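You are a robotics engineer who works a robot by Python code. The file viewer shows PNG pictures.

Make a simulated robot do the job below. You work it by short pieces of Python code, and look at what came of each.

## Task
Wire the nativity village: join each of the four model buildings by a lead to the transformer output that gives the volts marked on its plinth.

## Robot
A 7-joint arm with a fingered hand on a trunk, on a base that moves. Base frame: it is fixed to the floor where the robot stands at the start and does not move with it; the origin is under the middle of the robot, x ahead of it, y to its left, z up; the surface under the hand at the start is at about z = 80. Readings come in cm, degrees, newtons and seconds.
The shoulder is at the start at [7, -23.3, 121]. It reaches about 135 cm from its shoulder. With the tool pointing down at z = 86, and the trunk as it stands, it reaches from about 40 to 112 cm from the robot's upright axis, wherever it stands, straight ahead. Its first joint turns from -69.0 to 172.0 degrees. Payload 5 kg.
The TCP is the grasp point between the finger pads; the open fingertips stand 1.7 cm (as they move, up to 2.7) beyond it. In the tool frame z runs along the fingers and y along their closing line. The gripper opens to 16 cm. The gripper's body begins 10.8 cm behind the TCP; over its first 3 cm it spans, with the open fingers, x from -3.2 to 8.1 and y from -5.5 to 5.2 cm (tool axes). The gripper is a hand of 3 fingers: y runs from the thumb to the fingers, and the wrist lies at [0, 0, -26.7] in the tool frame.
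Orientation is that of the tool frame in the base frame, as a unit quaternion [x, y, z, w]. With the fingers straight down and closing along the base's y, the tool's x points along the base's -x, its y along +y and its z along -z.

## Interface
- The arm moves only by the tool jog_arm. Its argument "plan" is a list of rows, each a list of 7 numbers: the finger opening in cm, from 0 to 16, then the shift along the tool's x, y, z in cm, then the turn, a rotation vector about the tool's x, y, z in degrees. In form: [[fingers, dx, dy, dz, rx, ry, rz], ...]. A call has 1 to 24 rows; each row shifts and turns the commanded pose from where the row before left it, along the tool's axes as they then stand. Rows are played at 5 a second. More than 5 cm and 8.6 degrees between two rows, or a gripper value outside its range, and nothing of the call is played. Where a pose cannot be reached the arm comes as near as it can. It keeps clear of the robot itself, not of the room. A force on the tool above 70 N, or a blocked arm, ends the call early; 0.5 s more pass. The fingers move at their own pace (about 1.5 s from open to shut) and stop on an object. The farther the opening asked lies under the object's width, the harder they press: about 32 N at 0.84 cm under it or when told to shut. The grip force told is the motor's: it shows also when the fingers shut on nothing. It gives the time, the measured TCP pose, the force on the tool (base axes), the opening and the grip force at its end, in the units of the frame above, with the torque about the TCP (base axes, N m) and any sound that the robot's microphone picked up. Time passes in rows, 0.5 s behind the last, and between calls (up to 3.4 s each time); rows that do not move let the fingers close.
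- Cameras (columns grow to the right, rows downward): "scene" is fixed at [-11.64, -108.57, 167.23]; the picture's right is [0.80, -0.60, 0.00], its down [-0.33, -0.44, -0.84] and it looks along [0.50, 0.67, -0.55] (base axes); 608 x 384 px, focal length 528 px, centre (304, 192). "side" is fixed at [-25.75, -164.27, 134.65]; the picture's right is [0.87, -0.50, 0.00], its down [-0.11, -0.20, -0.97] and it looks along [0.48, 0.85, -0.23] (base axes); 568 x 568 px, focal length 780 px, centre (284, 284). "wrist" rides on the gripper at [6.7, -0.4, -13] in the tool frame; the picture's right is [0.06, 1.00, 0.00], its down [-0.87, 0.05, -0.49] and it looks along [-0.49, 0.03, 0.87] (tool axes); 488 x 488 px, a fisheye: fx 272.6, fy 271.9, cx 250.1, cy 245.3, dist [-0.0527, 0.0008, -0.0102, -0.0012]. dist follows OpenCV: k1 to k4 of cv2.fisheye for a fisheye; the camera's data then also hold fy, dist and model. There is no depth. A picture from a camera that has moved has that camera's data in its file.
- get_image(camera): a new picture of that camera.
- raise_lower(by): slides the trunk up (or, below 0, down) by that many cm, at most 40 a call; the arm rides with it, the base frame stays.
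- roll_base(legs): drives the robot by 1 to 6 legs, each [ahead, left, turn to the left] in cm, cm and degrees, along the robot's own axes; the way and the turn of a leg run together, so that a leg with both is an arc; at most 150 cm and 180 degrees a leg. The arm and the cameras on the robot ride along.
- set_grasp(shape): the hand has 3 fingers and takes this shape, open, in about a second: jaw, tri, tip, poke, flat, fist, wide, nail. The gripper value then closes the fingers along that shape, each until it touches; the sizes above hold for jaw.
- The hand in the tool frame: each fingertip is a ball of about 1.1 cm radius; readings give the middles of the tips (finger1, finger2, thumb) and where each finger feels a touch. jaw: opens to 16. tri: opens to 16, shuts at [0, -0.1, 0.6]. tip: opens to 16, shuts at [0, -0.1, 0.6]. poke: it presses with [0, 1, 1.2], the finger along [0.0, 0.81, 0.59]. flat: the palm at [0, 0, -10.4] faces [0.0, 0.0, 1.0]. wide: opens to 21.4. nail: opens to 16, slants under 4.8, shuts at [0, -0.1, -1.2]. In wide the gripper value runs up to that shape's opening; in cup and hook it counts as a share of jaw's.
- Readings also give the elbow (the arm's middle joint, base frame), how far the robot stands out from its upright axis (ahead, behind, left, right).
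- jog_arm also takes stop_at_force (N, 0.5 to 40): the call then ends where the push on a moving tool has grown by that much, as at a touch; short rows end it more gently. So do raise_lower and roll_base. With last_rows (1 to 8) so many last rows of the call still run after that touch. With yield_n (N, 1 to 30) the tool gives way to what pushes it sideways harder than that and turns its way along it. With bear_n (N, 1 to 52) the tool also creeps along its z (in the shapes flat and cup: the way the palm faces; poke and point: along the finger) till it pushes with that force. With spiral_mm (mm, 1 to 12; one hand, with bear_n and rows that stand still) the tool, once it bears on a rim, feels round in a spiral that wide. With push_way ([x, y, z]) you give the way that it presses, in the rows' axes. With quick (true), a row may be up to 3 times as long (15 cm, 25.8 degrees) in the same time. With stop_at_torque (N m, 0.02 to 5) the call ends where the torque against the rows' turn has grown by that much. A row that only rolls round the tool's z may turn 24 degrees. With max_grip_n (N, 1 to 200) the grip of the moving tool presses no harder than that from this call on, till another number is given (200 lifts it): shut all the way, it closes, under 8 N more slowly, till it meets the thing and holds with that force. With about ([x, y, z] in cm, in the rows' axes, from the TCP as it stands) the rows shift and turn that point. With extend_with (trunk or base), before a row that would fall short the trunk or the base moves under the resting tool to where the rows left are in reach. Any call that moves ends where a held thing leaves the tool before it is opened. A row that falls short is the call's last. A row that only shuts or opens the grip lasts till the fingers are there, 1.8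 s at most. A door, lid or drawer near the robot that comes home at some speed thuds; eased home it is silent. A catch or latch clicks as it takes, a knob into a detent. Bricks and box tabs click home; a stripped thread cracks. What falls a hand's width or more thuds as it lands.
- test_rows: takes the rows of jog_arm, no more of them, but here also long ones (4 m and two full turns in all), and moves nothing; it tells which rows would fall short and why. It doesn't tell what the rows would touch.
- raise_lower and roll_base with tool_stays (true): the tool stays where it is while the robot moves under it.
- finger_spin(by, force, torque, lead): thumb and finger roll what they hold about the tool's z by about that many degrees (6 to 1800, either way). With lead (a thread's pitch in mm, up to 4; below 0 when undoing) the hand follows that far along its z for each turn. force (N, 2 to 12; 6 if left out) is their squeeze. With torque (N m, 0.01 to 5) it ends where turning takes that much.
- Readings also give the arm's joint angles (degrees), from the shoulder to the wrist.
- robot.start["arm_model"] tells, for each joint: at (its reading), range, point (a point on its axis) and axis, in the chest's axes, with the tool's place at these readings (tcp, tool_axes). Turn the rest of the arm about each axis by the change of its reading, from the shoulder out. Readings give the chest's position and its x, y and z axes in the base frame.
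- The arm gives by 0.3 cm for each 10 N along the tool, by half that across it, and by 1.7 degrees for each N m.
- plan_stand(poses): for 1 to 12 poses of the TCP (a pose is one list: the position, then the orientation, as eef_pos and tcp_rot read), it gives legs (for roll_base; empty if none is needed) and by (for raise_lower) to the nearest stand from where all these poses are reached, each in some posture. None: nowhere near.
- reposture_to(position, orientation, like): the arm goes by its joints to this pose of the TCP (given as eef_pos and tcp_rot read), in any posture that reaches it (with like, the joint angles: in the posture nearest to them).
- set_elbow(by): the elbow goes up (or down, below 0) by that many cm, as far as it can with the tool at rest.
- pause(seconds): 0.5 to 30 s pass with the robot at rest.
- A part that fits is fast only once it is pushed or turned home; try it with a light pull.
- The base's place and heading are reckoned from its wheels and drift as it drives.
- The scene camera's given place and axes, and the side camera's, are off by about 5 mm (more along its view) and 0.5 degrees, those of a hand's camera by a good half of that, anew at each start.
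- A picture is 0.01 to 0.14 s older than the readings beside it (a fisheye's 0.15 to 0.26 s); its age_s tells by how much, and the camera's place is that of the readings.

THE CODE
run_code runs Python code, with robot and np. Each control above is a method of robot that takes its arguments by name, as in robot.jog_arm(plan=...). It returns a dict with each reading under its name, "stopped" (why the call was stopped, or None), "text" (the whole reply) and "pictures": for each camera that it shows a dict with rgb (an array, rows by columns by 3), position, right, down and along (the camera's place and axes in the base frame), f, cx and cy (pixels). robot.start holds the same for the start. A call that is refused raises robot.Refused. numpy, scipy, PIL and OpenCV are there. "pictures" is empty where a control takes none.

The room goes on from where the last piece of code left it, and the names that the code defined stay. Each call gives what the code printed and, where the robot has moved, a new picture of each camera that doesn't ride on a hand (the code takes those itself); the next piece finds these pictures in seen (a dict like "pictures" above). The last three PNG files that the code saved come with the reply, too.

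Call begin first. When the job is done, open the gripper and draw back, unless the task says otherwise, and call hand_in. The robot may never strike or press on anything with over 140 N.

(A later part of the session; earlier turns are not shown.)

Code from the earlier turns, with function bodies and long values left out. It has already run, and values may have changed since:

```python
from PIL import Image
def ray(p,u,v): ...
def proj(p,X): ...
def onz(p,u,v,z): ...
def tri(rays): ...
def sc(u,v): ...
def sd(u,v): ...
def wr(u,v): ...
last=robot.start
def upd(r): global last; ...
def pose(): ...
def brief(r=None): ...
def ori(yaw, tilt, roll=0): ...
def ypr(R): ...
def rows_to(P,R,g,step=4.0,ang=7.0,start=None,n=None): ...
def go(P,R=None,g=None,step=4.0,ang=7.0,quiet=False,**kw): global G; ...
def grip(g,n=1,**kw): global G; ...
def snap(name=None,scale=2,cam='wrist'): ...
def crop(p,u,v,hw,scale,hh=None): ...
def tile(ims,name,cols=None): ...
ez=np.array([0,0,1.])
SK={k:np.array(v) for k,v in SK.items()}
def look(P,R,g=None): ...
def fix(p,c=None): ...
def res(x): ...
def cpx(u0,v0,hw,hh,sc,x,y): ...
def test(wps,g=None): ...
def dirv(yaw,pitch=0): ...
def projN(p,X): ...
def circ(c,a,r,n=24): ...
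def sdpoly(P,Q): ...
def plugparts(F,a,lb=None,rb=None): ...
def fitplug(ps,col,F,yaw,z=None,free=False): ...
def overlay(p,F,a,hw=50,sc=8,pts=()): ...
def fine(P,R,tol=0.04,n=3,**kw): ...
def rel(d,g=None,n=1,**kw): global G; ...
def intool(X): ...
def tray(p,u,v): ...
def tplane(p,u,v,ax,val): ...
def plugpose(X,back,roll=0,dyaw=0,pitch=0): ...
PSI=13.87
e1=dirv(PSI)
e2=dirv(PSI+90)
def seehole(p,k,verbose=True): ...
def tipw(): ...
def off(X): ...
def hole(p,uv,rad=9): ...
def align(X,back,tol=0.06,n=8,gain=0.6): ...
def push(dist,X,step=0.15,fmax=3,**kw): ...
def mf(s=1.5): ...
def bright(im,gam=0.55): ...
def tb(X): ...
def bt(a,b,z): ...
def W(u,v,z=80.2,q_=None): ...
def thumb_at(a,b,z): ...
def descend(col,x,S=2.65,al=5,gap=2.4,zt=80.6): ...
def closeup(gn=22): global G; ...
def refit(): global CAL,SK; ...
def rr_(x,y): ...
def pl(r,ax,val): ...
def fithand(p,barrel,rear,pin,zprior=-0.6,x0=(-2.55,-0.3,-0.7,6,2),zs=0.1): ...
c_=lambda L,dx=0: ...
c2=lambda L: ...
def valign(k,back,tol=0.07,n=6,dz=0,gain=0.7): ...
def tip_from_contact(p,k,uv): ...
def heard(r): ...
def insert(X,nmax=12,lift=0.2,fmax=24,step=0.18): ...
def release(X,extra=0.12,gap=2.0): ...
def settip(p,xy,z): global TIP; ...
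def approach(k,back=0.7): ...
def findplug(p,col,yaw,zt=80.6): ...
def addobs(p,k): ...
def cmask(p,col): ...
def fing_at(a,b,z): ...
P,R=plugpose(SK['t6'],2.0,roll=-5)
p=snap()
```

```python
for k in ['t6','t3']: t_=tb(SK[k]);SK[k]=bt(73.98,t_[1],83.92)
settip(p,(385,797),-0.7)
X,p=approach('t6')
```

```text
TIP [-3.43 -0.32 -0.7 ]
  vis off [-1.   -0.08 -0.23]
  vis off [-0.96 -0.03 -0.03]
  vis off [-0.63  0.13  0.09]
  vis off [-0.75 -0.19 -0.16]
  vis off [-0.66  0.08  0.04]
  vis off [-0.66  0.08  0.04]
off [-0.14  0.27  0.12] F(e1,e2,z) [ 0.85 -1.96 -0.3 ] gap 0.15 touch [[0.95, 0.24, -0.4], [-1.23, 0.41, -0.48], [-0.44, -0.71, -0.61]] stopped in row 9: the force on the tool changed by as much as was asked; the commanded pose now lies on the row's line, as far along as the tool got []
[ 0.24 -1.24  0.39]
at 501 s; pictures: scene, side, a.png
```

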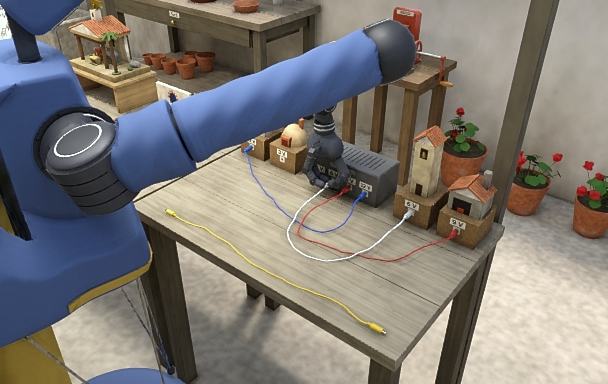

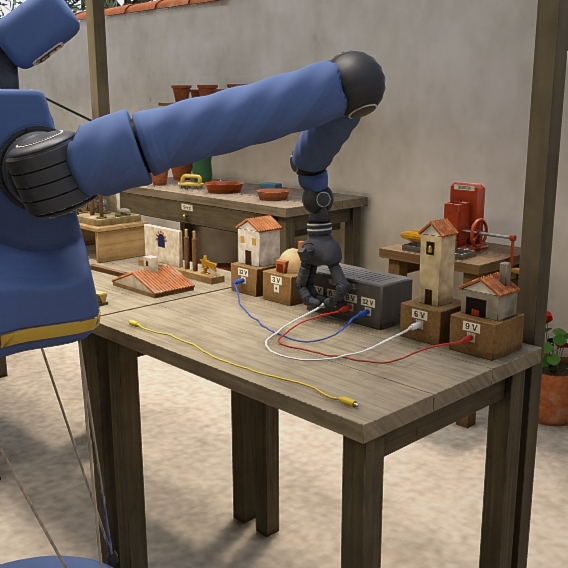

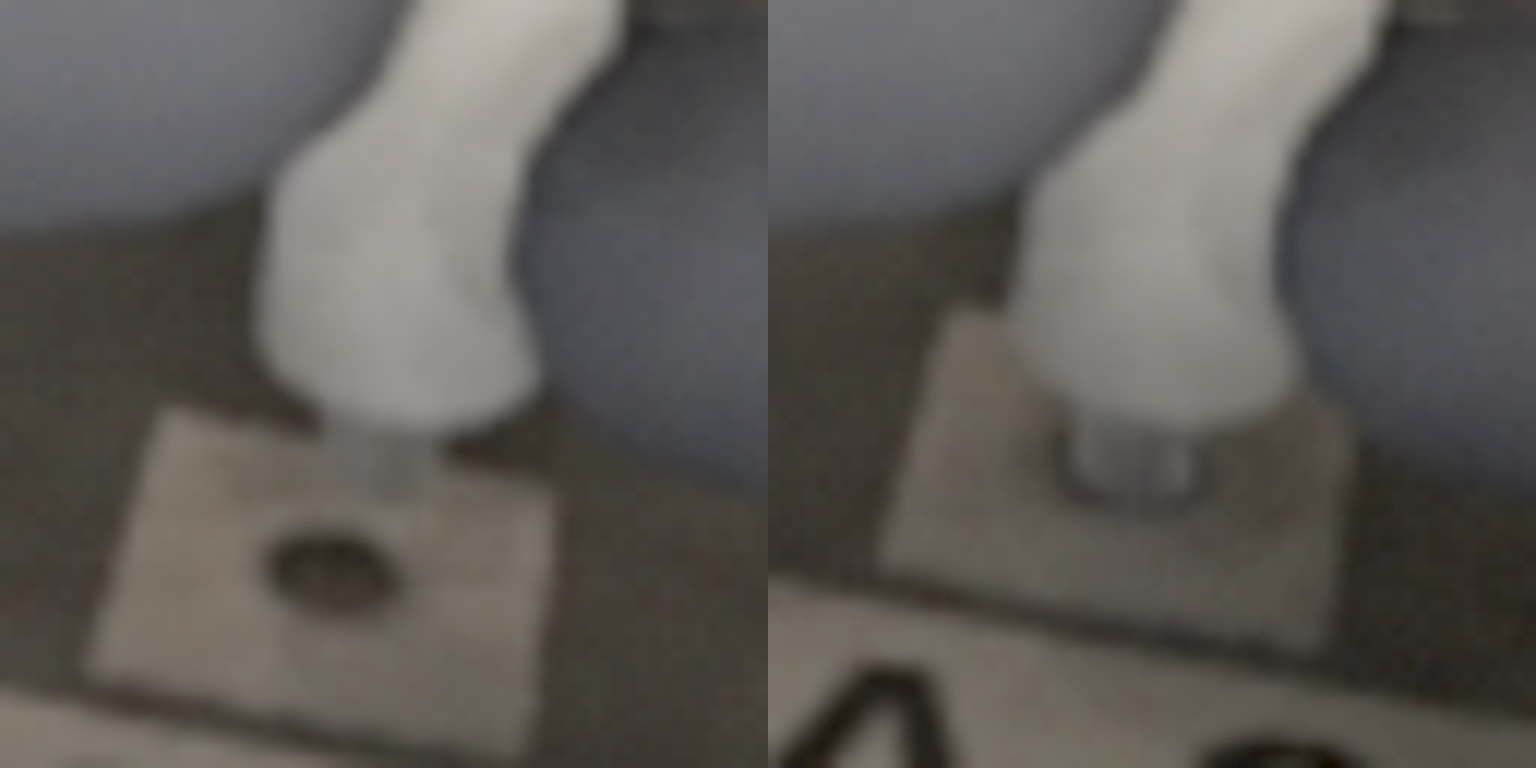

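```python
rel(-e2*0.06)
r=grip(0,3,max_grip_n=25);print(r['grasp_force'])
ok=insert(X,nmax=9,lift=0.2,fmax=16)
```

```text
24.7
0 off [0.07 0.15 0.06] F [-4.46 -0.44  0.31] gf 25.6 gap 0.16 tq [0.0, -0.04, -0.02] t2 [-1.24, 0.37, -0.62] [] 
1 off [0.11 0.12 0.03] F [-5.66  0.06 -0.65] gf 25.5 gap 0.12 tq [0.02, -0.03, -0.03] t2 [-1.24, 0.49, -0.64] [] 
2 off [ 0.26 -0.01  0.15] F [-7.71 -0.33 -1.14] gf 24.6 gap 0.14 tq [0.01, -0.02, -0.03] t2 [-1.32, 0.4, -0.67] [] 
3 off [ 0.26  0.01 -0.05] F [-11.57  -0.94  -0.45] gf 24.7 gap 0.14 tq [0.02, -0.05, -0.03] t2 [-1.33, 0.46, -0.55] [] 
4 off [ 0.71 -0.01 -0.01] F [-8.7  -0.18 -0.09] gf 25.1 gap 0.14 tq [0.03, -0.02, 0.02] t2 [-1.31, 0.41, -0.57] ['heard: snap']
at 508 s; pictures: scene, side, a.png
```

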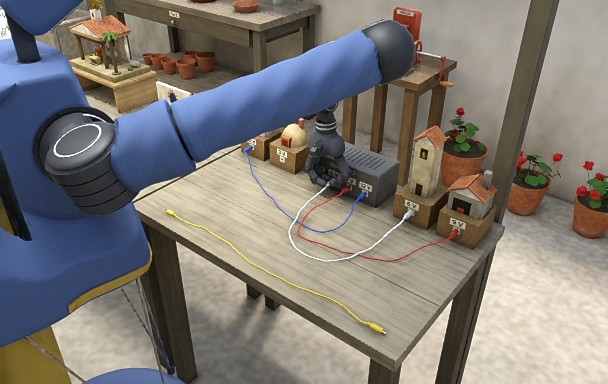

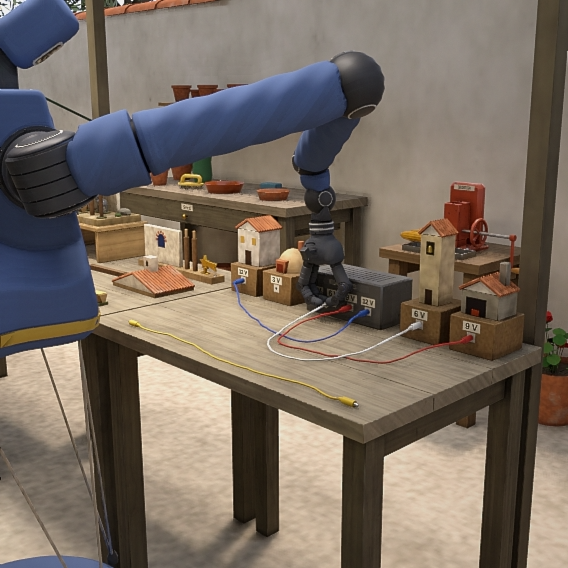

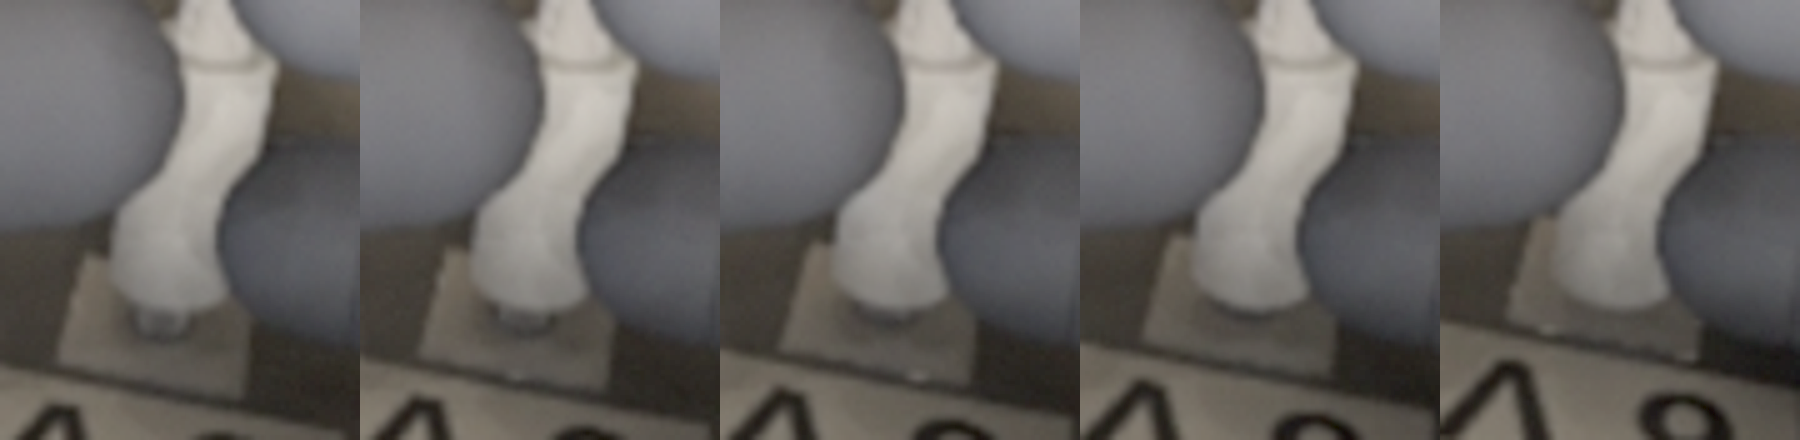

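```python
p=release(X,extra=0.15,gap=1.9)
Image.fromarray(p['rgb']).resize((732,732)).save('a.png')
go(pose()[0]-e1*8+ez*4,ori(PSI,0),g=3.3)
go([45,3,91],ori(75,0))
go([32.8,10.5,86],ori(107,0));upd(robot.pause(seconds=.7))
p=snap('w.png');print(last['joint angles'])
x=findplug(p,'yellow',103)
```

```text
seat [-9.01  0.05 -0.21] [0.79 0.06 0.12] []
[-6.67  1.44 -1.78] [0.79 0.05 0.16] []
[-1.64  0.95 -1.88] [0.77 0.04 0.16] []
[ 1.72 -0.25 -1.94] [0.77 0.05 0.17] []
1.85 None []
t 515.4 pos [74.47, -7.55, 85.28] ypr [19.75 -0.73 -4.88] F [0.3, 0.8, -1.2] gap 1.85 gf 0.0 stop None
t 517.1 pos [72.93, -8.09, 87.74] ypr [19.75 -0.73 -4.88] F [0.8, -0.8, 0.0] gap 1.85 gf 0.0 stop None
t 518.6 pos [65.18, -9.91, 91.71] ypr [13.89 -0.    0.  ] F [-0.5, -0.5, -0.8] gap 3.17 gf 0.1 stop None
t 520.8 pos [45.05, 2.91, 91.0] ypr [75.14  0.23  0.11] F [0.3, -0.6, 0.6] gap 3.16 gf 0.0 stop None
t 522.2 pos [32.72, 10.34, 86.07] ypr [106.93  -0.44  -0.18] F [0.2, -0.1, 0.0] gap 3.16 gf 0.1 stop None
[111.3, -2.9, -103.4, 141.2, -65.0, 2.7, 35.4]
[ 32.24  13.14  80.6  104.13   2.75   0.64] [34.45  5.03 80.6 ]
at 523 s; pictures: scene, side, a.png, w.png
```

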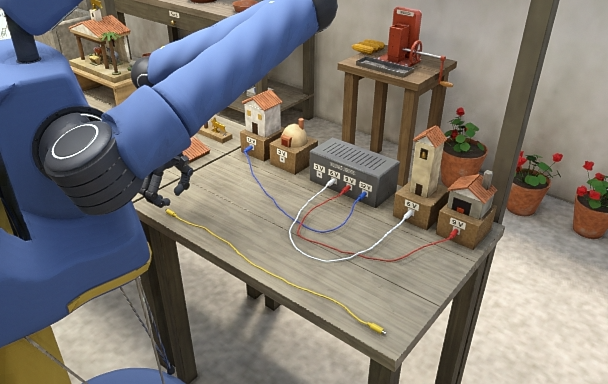

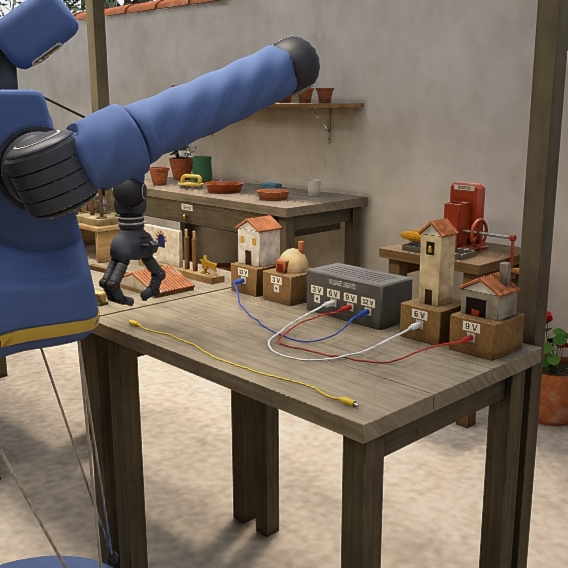

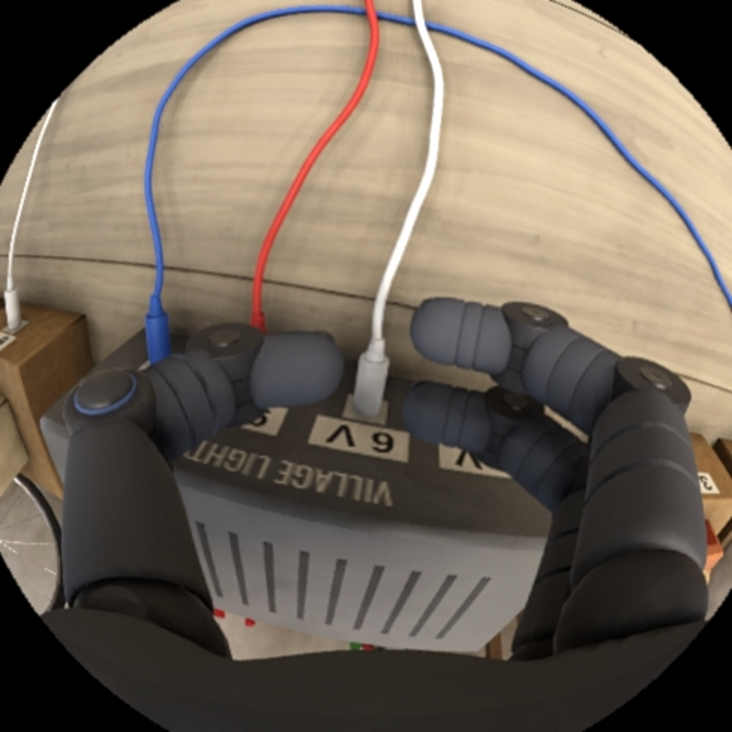

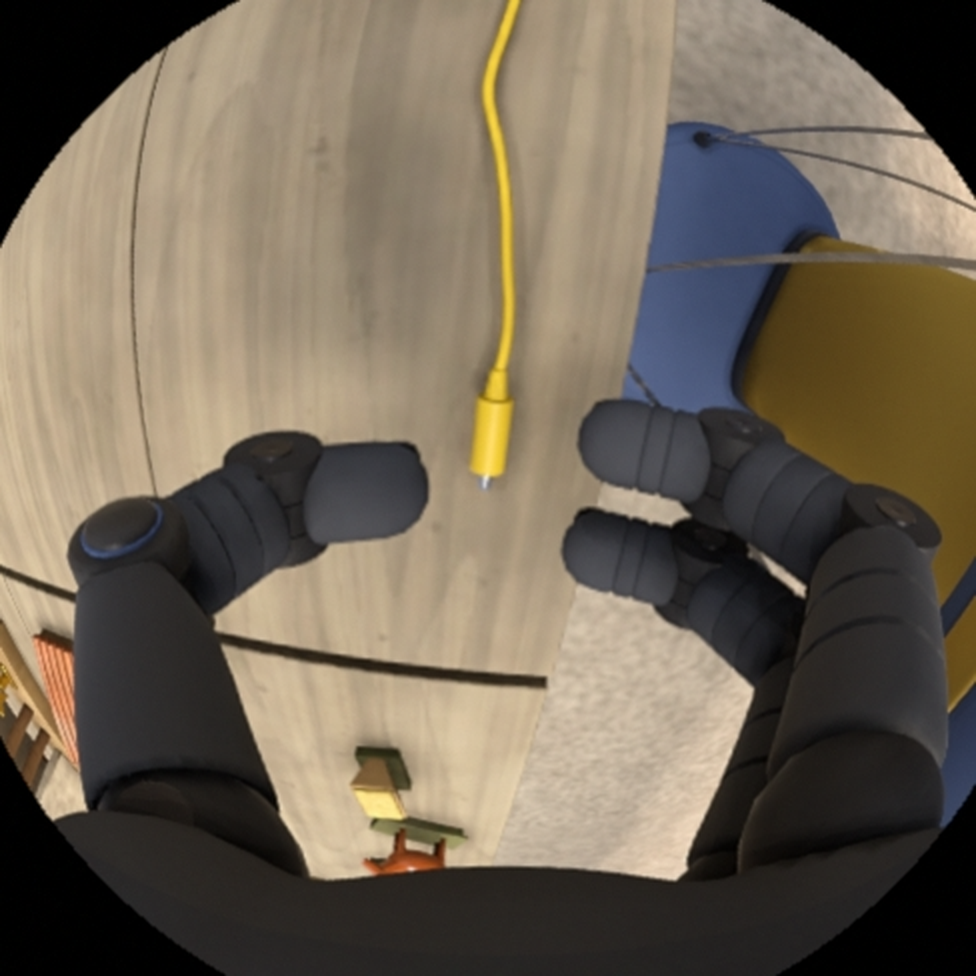

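```python
x=descend('yellow',x,S=2.62,gap=2.4);print(last['joint angles'])
```

```text
t 523.9 pos [33.02, 10.72, 82.49] ypr [109.54  -0.1    0.35] F [-0.2, 0.0, -0.2] gap 2.43 gf 0.2 stop None
t 524.9 pos [32.44, 10.73, 80.89] ypr [108.8    0.32  -0.05] F [0.1, 0.2, 0.1] gap 2.34 gf 0.1 stop None
t 527.0 pos [32.72, 10.85, 79.83] ypr [108.8    0.32  -0.05] F [0.3, 0.0, 0.5] gap 2.35 gf 0.1 stop stopped in row 8: the force on the tool changed by as much as was asked; the commanded pose now lies on the row's line, as far along as the tool got
[None, None, [-0.02, -2.42, -0.07]]
fit [ 32.2   13.27  80.55 104.08   2.75   0.65] tool [-2.46 -0.29 -0.71] al 4.72301631223354 corr [ 0.12 -0.12  0.  ]
fit [ 32.21  13.25  80.57 104.02   2.75   0.65] tool [-2.47 -0.29 -0.71] al 4.7816534235545305 corr [ 0.12 -0.12  0.  ]
fit [ 32.05  13.39  80.57 103.84   2.76   0.67] tool [-2.77 -0.14 -0.7 ] al 4.968561524326404 corr [-0.14  0.12  0.  ]
[105.6, -5.1, -109.7, 139.0, -64.4, -5.1, 31.5]
at 529 s; pictures: scene, side, a.png
```

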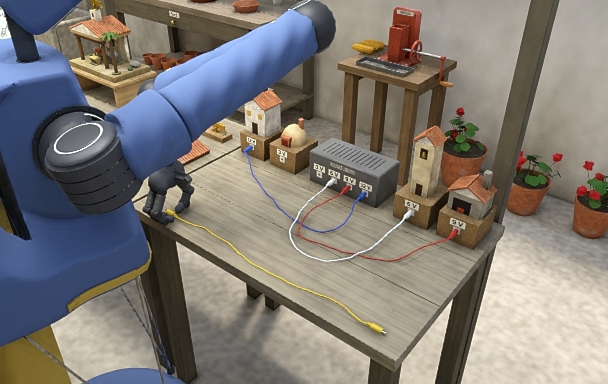

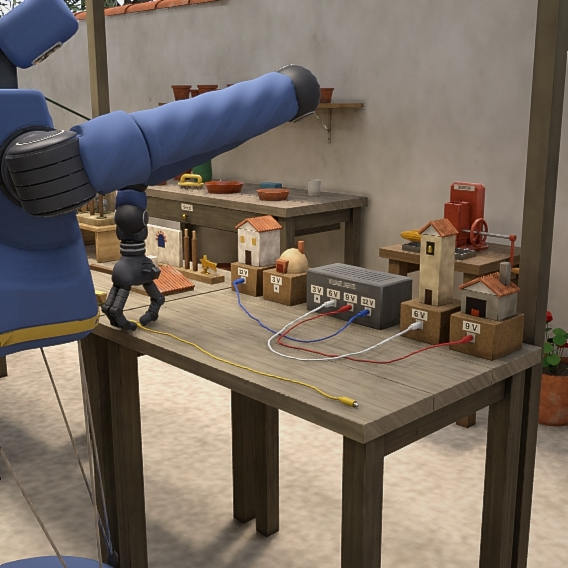

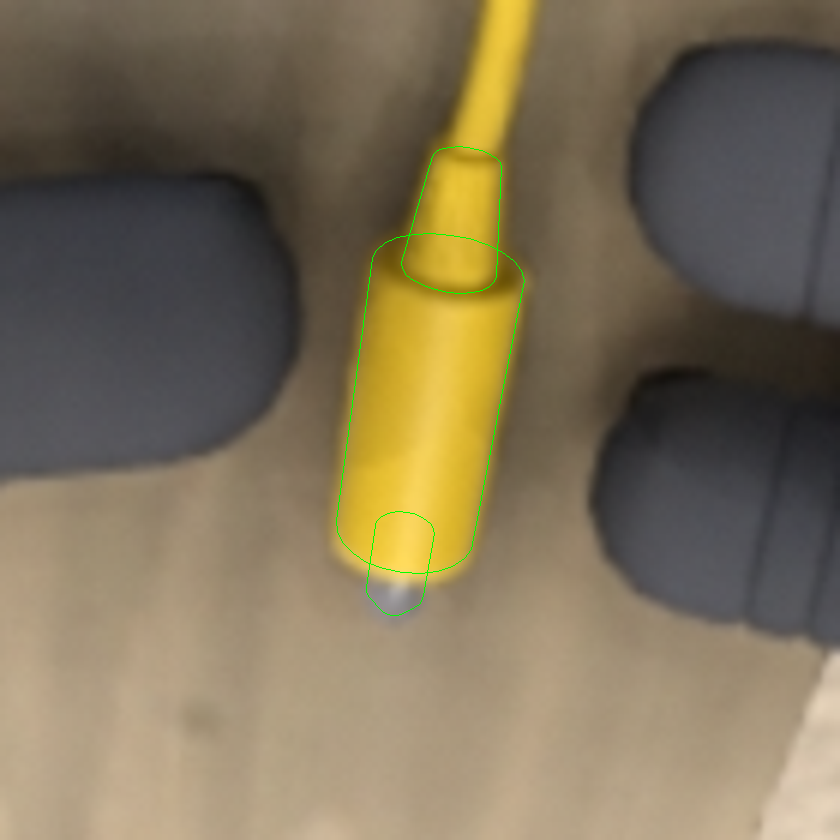

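```python
PP=closeup(22)
```

```text
0.59 [[1.27, 0.49, -0.73], [-1.38, 0.5, -0.71], [-0.16, -0.7, -0.92]] [32.73, 10.7, 79.83]
0.54 [[1.24, 0.47, -0.79], [-1.37, 0.46, -0.88], [-0.11, -0.55, -1.03]] None
0.4 [[1.25, 0.44, -0.92], [-1.47, 0.39, -1.02], [-0.12, -0.54, -1.1]] 22.3
0.4 [[1.17, 0.41, -0.89], [-1.38, 0.42, -0.98], [-0.17, -0.54, -1.03]] [[1.52, 1.08, -1.15], [-1.47, 1.2, -1.27], [0.05, -1.44, -1.33]]
at 538 s; pictures: scene, side, a.png
```

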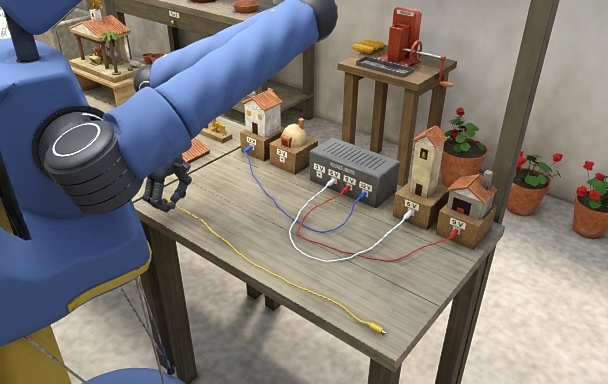

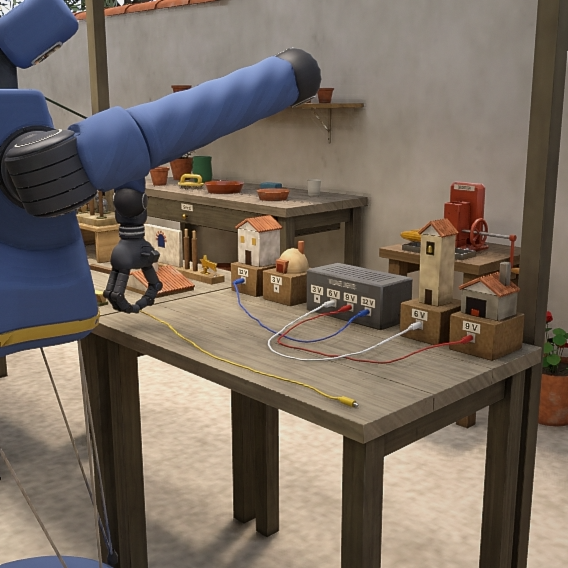

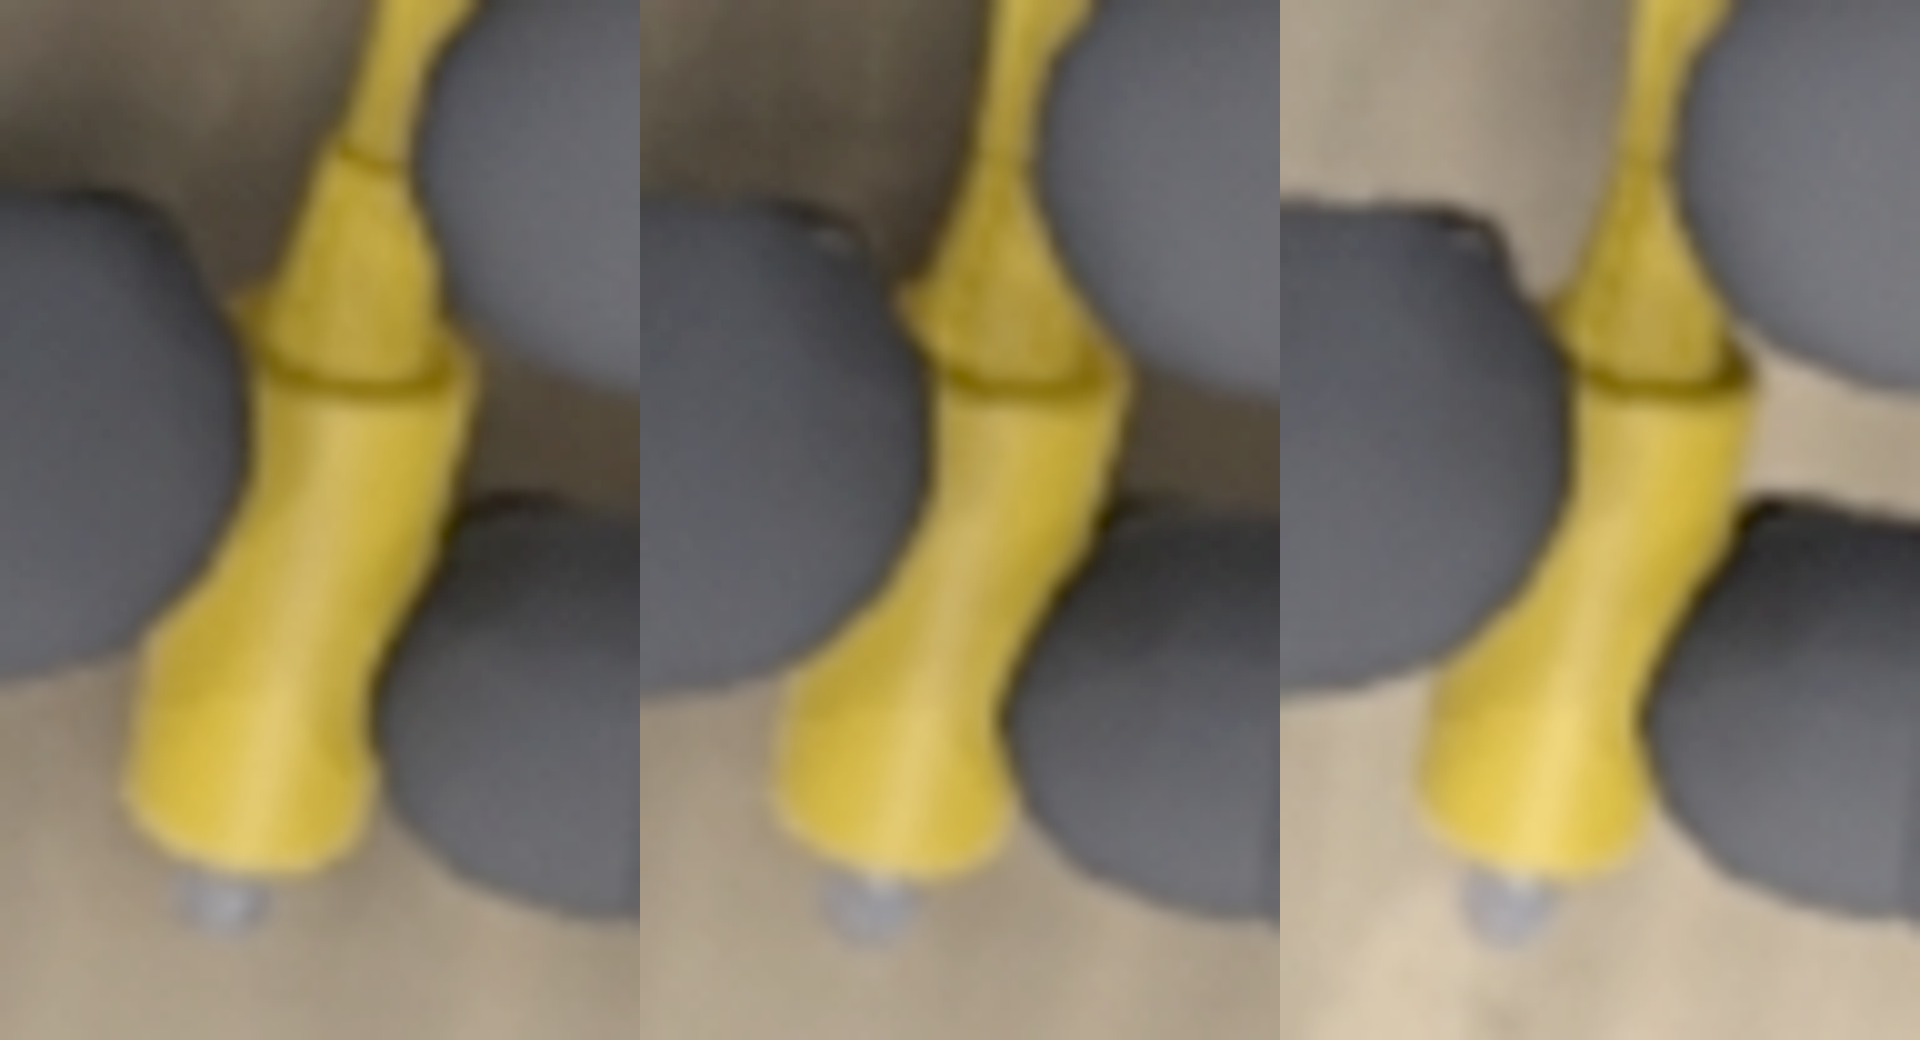

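```python
TIP=np.array([-3.65,-0.4,-0.8]);AL=8.5
go(bt(48,-3,87.5),ori(70,0),step=1.2,ang=5)
P,R=plugpose(SK['o3'],6)
go(P+ez*3,R,step=1.2,ang=5)
P,R=plugpose(SK['o3'],2.0)
go(P,R,step=0.8,stop_at_force=4)
upd(robot.pause(seconds=.5));p=snap('w.png');print(last['touch'],last['grasp_force'])
bright(crop(p,243,275,42,10,58),.7).save('a.png');seehole(p,'o3')
```

```text
t 544.2 pos [47.39, 8.45, 87.51] ypr [69.96  0.06 -0.32] F [-0.7, -0.3, -0.9] gap 0.39 gf 22.2 stop None
t 547.4 pos [63.64, 10.99, 86.15] ypr [22.01 -0.25 -0.07] F [0.3, 0.5, -0.5] gap 0.4 gf 21.9 stop None
t 549.9 pos [67.38, 11.75, 83.21] ypr [22.6   0.18  0.31] F [-0.1, -0.7, 0.8] gap 0.39 gf 21.9 stop None
[[1.24, 0.35, -0.79], [-1.42, 0.39, -1.04], [-0.15, -0.62, -0.89]] 22.1
hole px [233.25 320.28] pred [230.15 320.77] on face de2,dz 0.19082977142923702 -0.08660215121649628
at 550 s; pictures: scene, side, w.png, a.png
```

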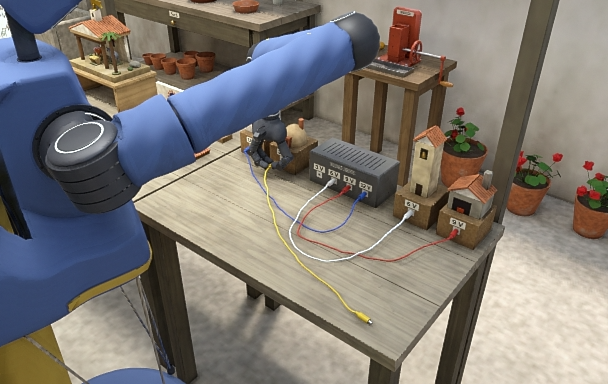

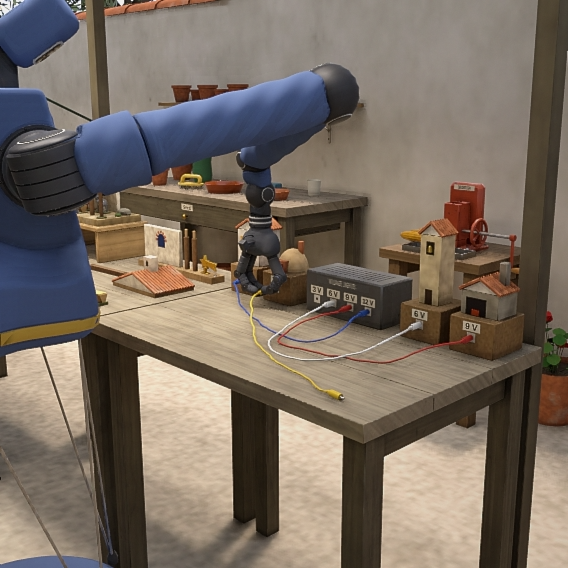

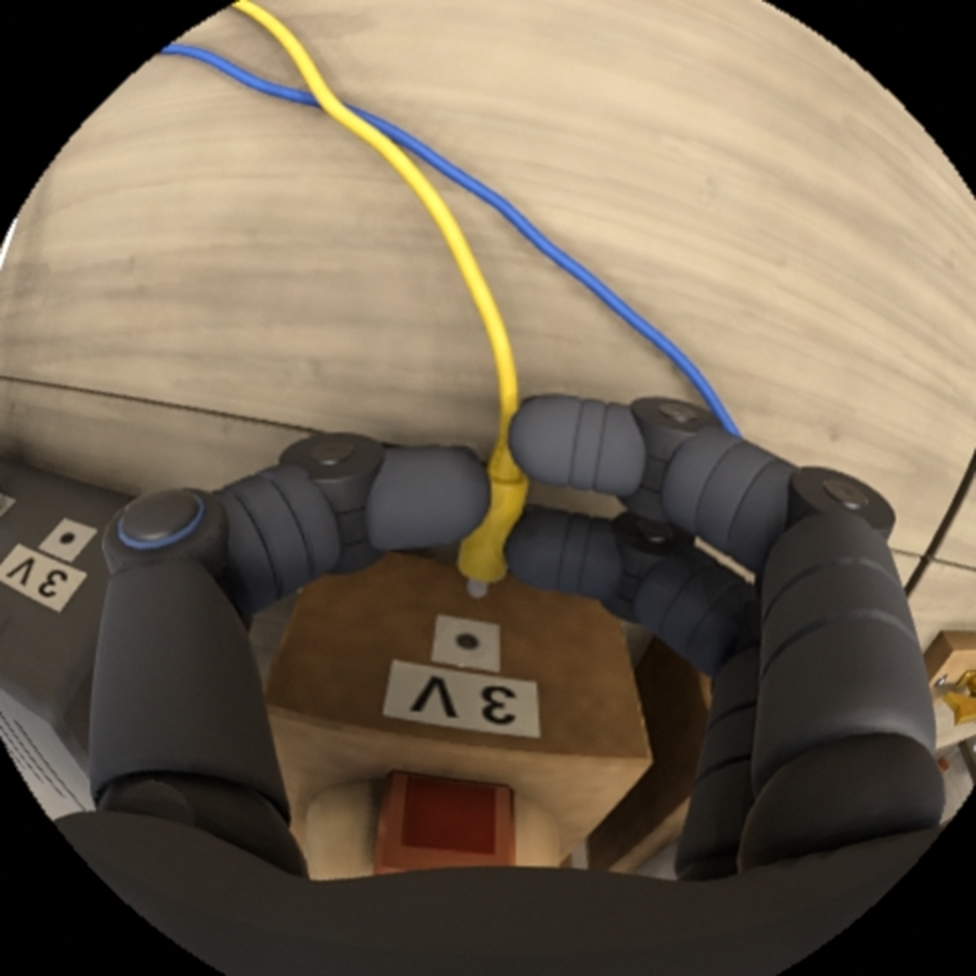

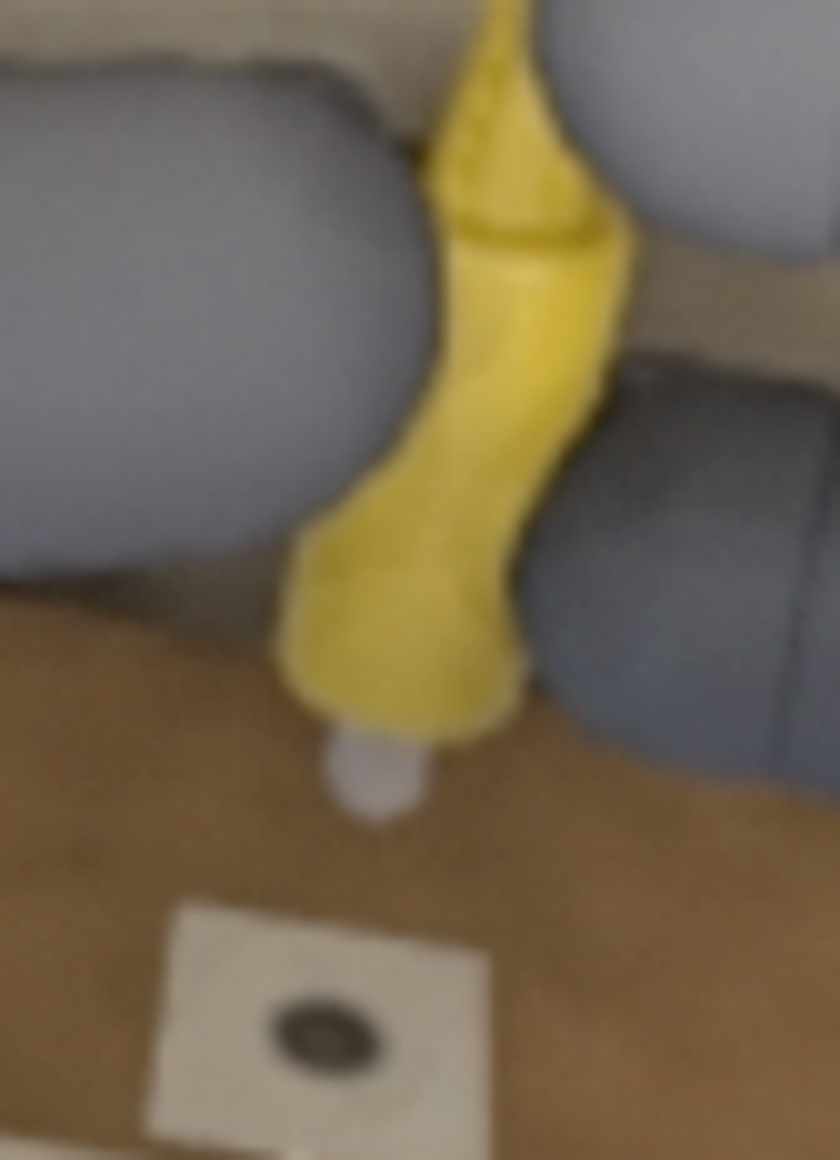

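```python
settip(p,(375,825),-0.95)
X,p=approach('o3')
```

```text
TIP [-3.68 -0.24 -0.95]
  vis off [-0.9  -0.33  0.07]
  vis off [-0.73  0.22 -0.17]
  vis off [-0.83  0.06  0.37]
  vis off [-0.59 -0.09 -0.04]
  vis off [-0.69 -0.21  0.02]
  vis off [-0.71  0.05 -0.19]
off [ 0.22  0.02 -0.14] F(e1,e2,z) [-0.83  1.23  1.  ] gap 0.35 touch [[1.25, 0.29, -0.55], [-1.35, 0.43, -1.02], [-0.21, -0.5, -0.92]] stopped in row 10: the force on the tool changed by as much as was asked; the commanded pose now lies on the row's line, as far along as the tool got []
[-1.11  0.95  0.19]
at 560 s; pictures: scene, side, a.png
```

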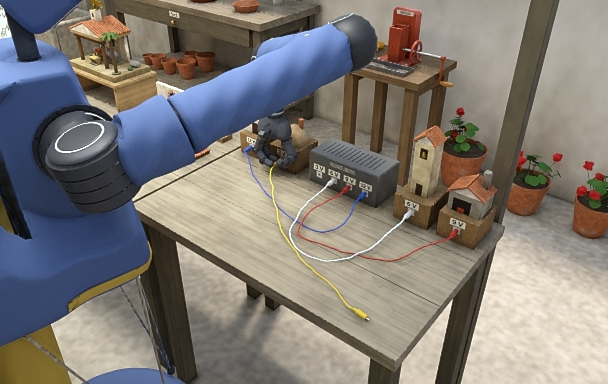

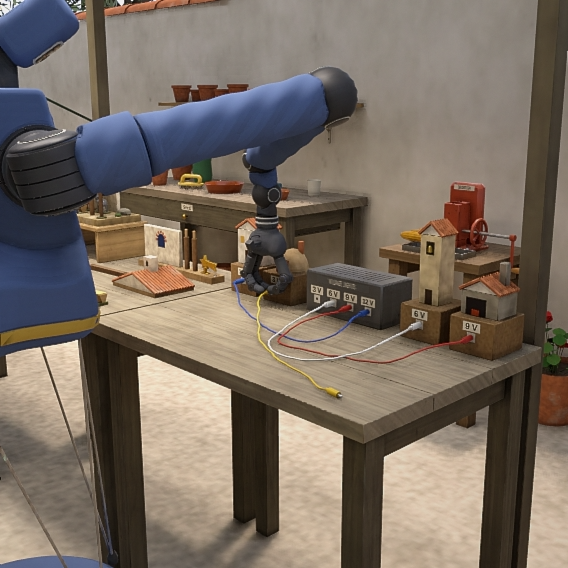

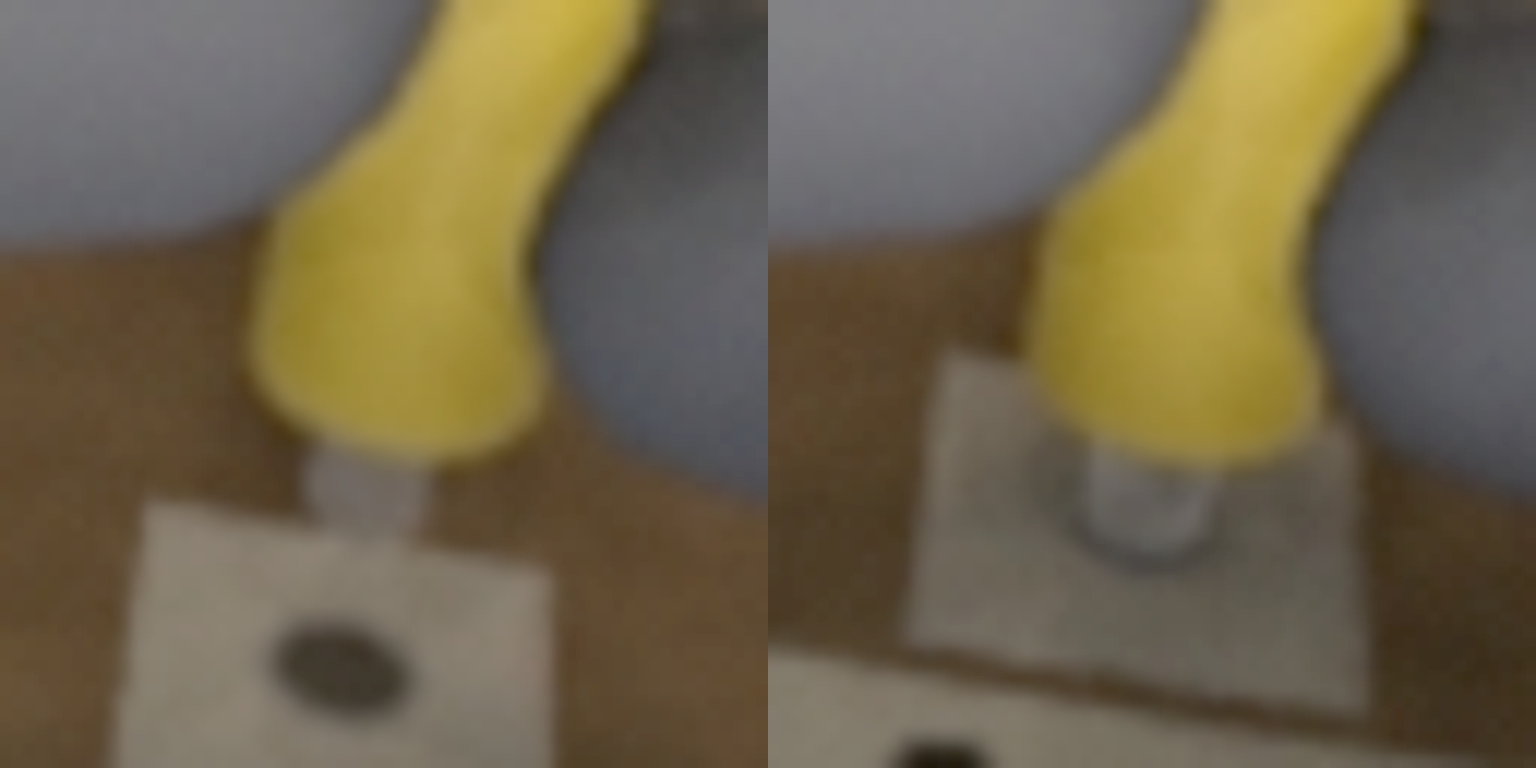

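```python
rel(e2*0.04+ez*0.06)
r=grip(0,3,max_grip_n=25);print(r['grasp_force'])
ok=insert(X,nmax=9,lift=0.36,fmax=16)
```

```text
25.2
0 off [ 0.33  0.02 -0.15] F [-3.64 -0.92 -0.37] gf 25.1 gap 0.23 tq [0.01, -0.03, 0.01] t2 [-1.48, 0.44, -0.98] [] 
1 off [ 0.3   0.04 -0.06] F [-4.94  0.31 -1.77] gf 25.1 gap 0.21 tq [0.0, -0.01, 0.02] t2 [-1.37, 0.36, -0.98] [] 
2 off [ 0.43  0.13 -0.06] F [-7.58 -0.46 -2.95] gf 25.1 gap 0.2 tq [0.02, 0.03, -0.05] t2 [-1.36, 0.4, -0.89] [] 
3 off [0.61 0.13 0.03] F [-12.51   0.61  -1.29] gf 25.4 gap 0.2 tq [0.04, -0.05, -0.02] t2 [-1.48, 0.54, -0.88] [] 
4 off [0.76 0.18 0.1 ] F [-12.06  -1.05  -0.45] gf 24.7 gap 0.2 tq [0.01, -0.05, -0.05] t2 [-1.42, 0.37, -0.89] [] 
5 off [0.83 0.03 0.09] F [-13.39   0.36   0.85] gf 25.2 gap 0.2 tq [0.01, -0.1, 0.0] t2 [-1.55, 0.52, -0.89] [] 
6 off [0.9  0.15 0.06] F [-14.97   0.18  -0.14] gf 25.3 gap 0.2 tq [0.06, -0.05, 0.0] t2 [-1.47, 0.39, -0.86] ['heard: snap']
at 571 s; pictures: scene, side, a.png
```

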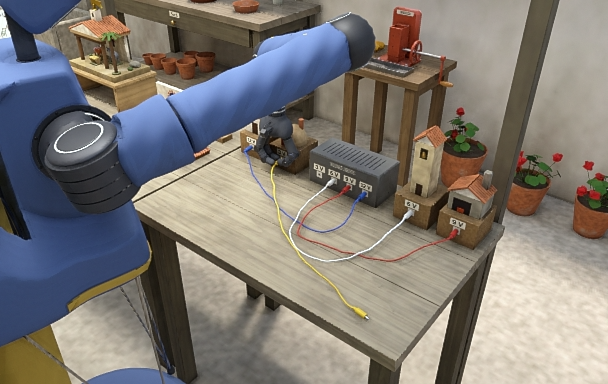

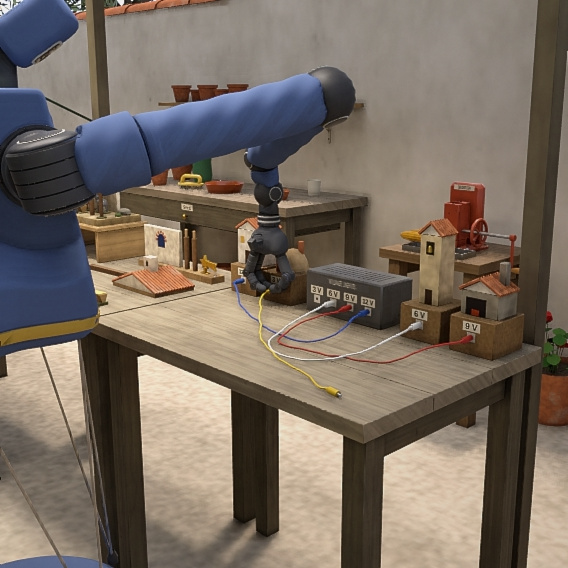

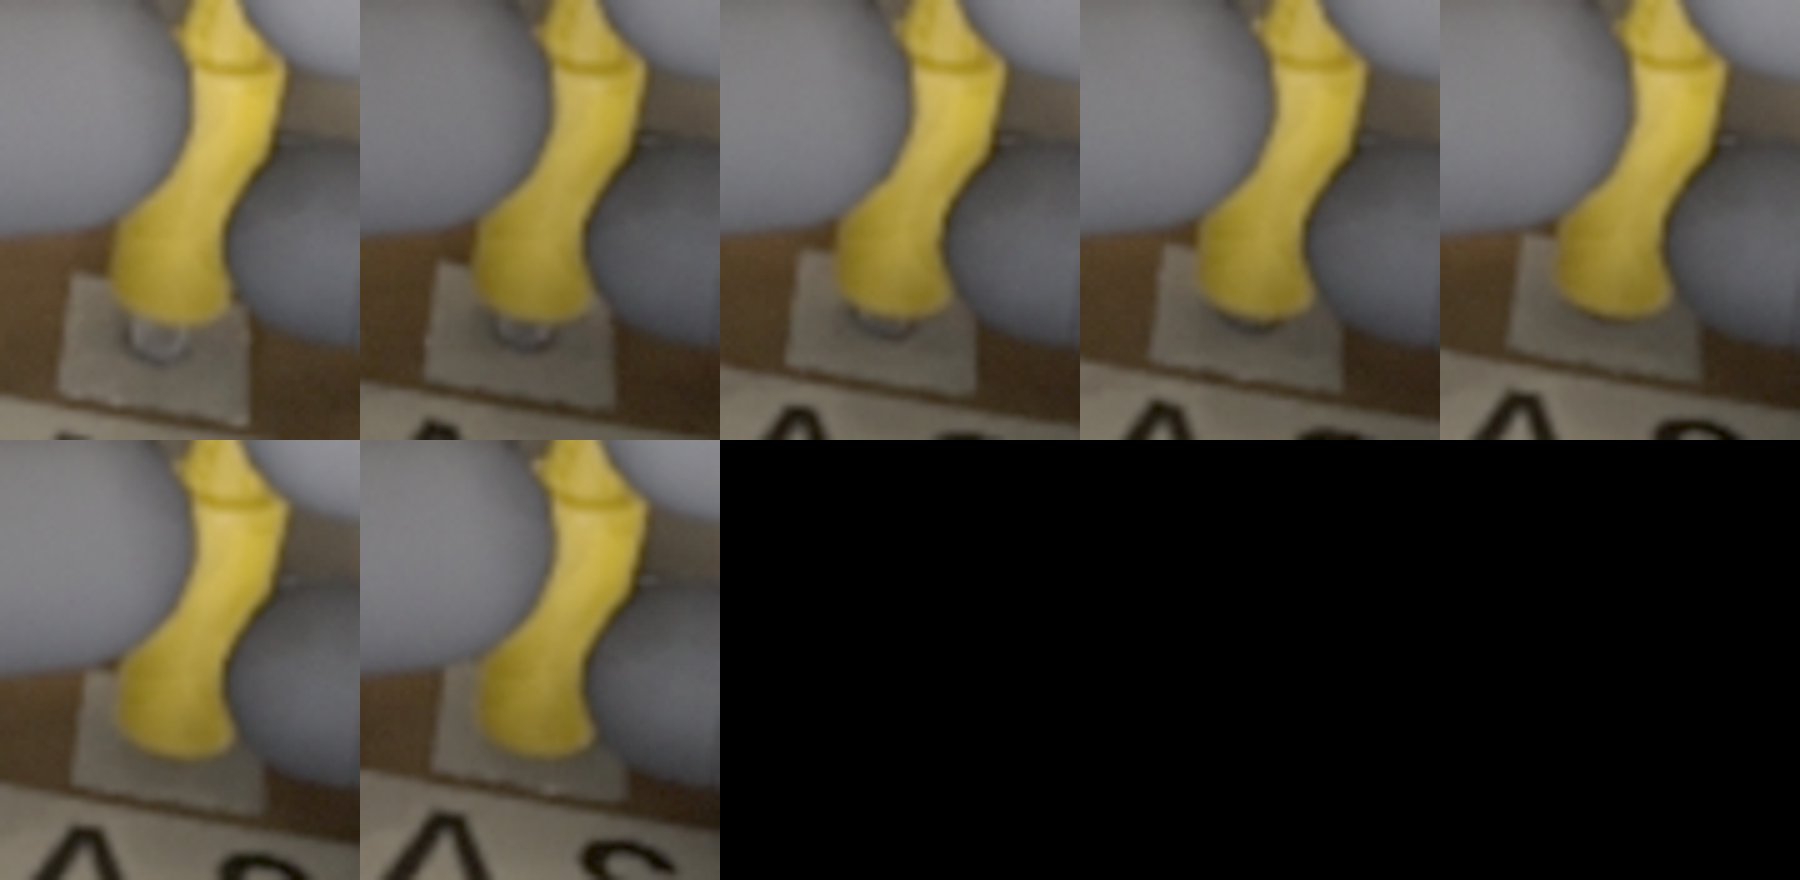

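```python
p=release(X,extra=0.1,gap=2.1)
Image.fromarray(p['rgb']).resize((732,732)).save('a.png')
go(pose()[0]-e1*8+ez*5,ori(PSI,0),g=3.3)
s0=snap(cam='scene')
d0=np.array([49.63,-56.58,80.6])-onz(s0,382.2,331.5,80.6)
Fy=onz(s0,365,317,80.6)+d0;print(Fy)
go([58,-25,93],ori(-30,0))
go([Fy[0]-0.3,Fy[1]+2.6,87],ori(-80,0));upd(robot.pause(seconds=.7))
p=snap('w.png');print(last['joint angles'])
x=findplug(p,'yellow',-85)
```

```text
seat [-18.56   0.67   2.01] [0.92 0.15 0.04] []
[-14.93   0.67   0.38] [0.91 0.15 0.06] []
[-12.64  -0.09  -0.4 ] [0.91 0.16 0.08] []
[-7.77 -0.51 -0.82] [0.9  0.16 0.08] []
[-4.4   0.18 -1.71] [0.9  0.15 0.09] []
[-1.27  1.44  0.19] [0.89 0.15 0.09] []
[3.26 0.9  0.2 ] [0.87 0.14 0.1 ] []
2.14 None []
t 580.0 pos [69.43, 12.29, 84.84] ypr [22.73  0.2  -0.16] F [-0.5, -0.7, 0.4] gap 2.14 gf 0.0 stop None
t 581.6 pos [68.21, 11.98, 87.31] ypr [22.73  0.2  -0.16] F [-0.5, 0.2, -0.1] gap 2.14 gf 0.0 stop None
t 583.2 pos [60.2, 9.98, 92.36] ypr [14.14 -0.1   0.13] F [0.8, -1.0, 0.7] gap 3.16 gf 0.0 stop None
[ 49.51 -51.3   80.6 ]
t 585.4 pos [57.78, -24.73, 92.89] ypr [-30.27  -0.15   0.55] F [-0.1, -1.2, -0.5] gap 3.16 gf 0.1 stop None
t 587.6 pos [49.37, -48.85, 87.25] ypr [-80.19   0.78  -0.39] F [0.1, -0.7, -0.3] gap 3.16 gf 0.0 stop None
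[131.9, 78.4, -133.1, 132.6, -84.2, 4.0, 131.5]
[ 49.62 -51.01  80.6  -86.98   2.75   0.62] [ 35.94 -61.42  80.6 ]
at 588 s; pictures: scene, side, a.png, w.png
```

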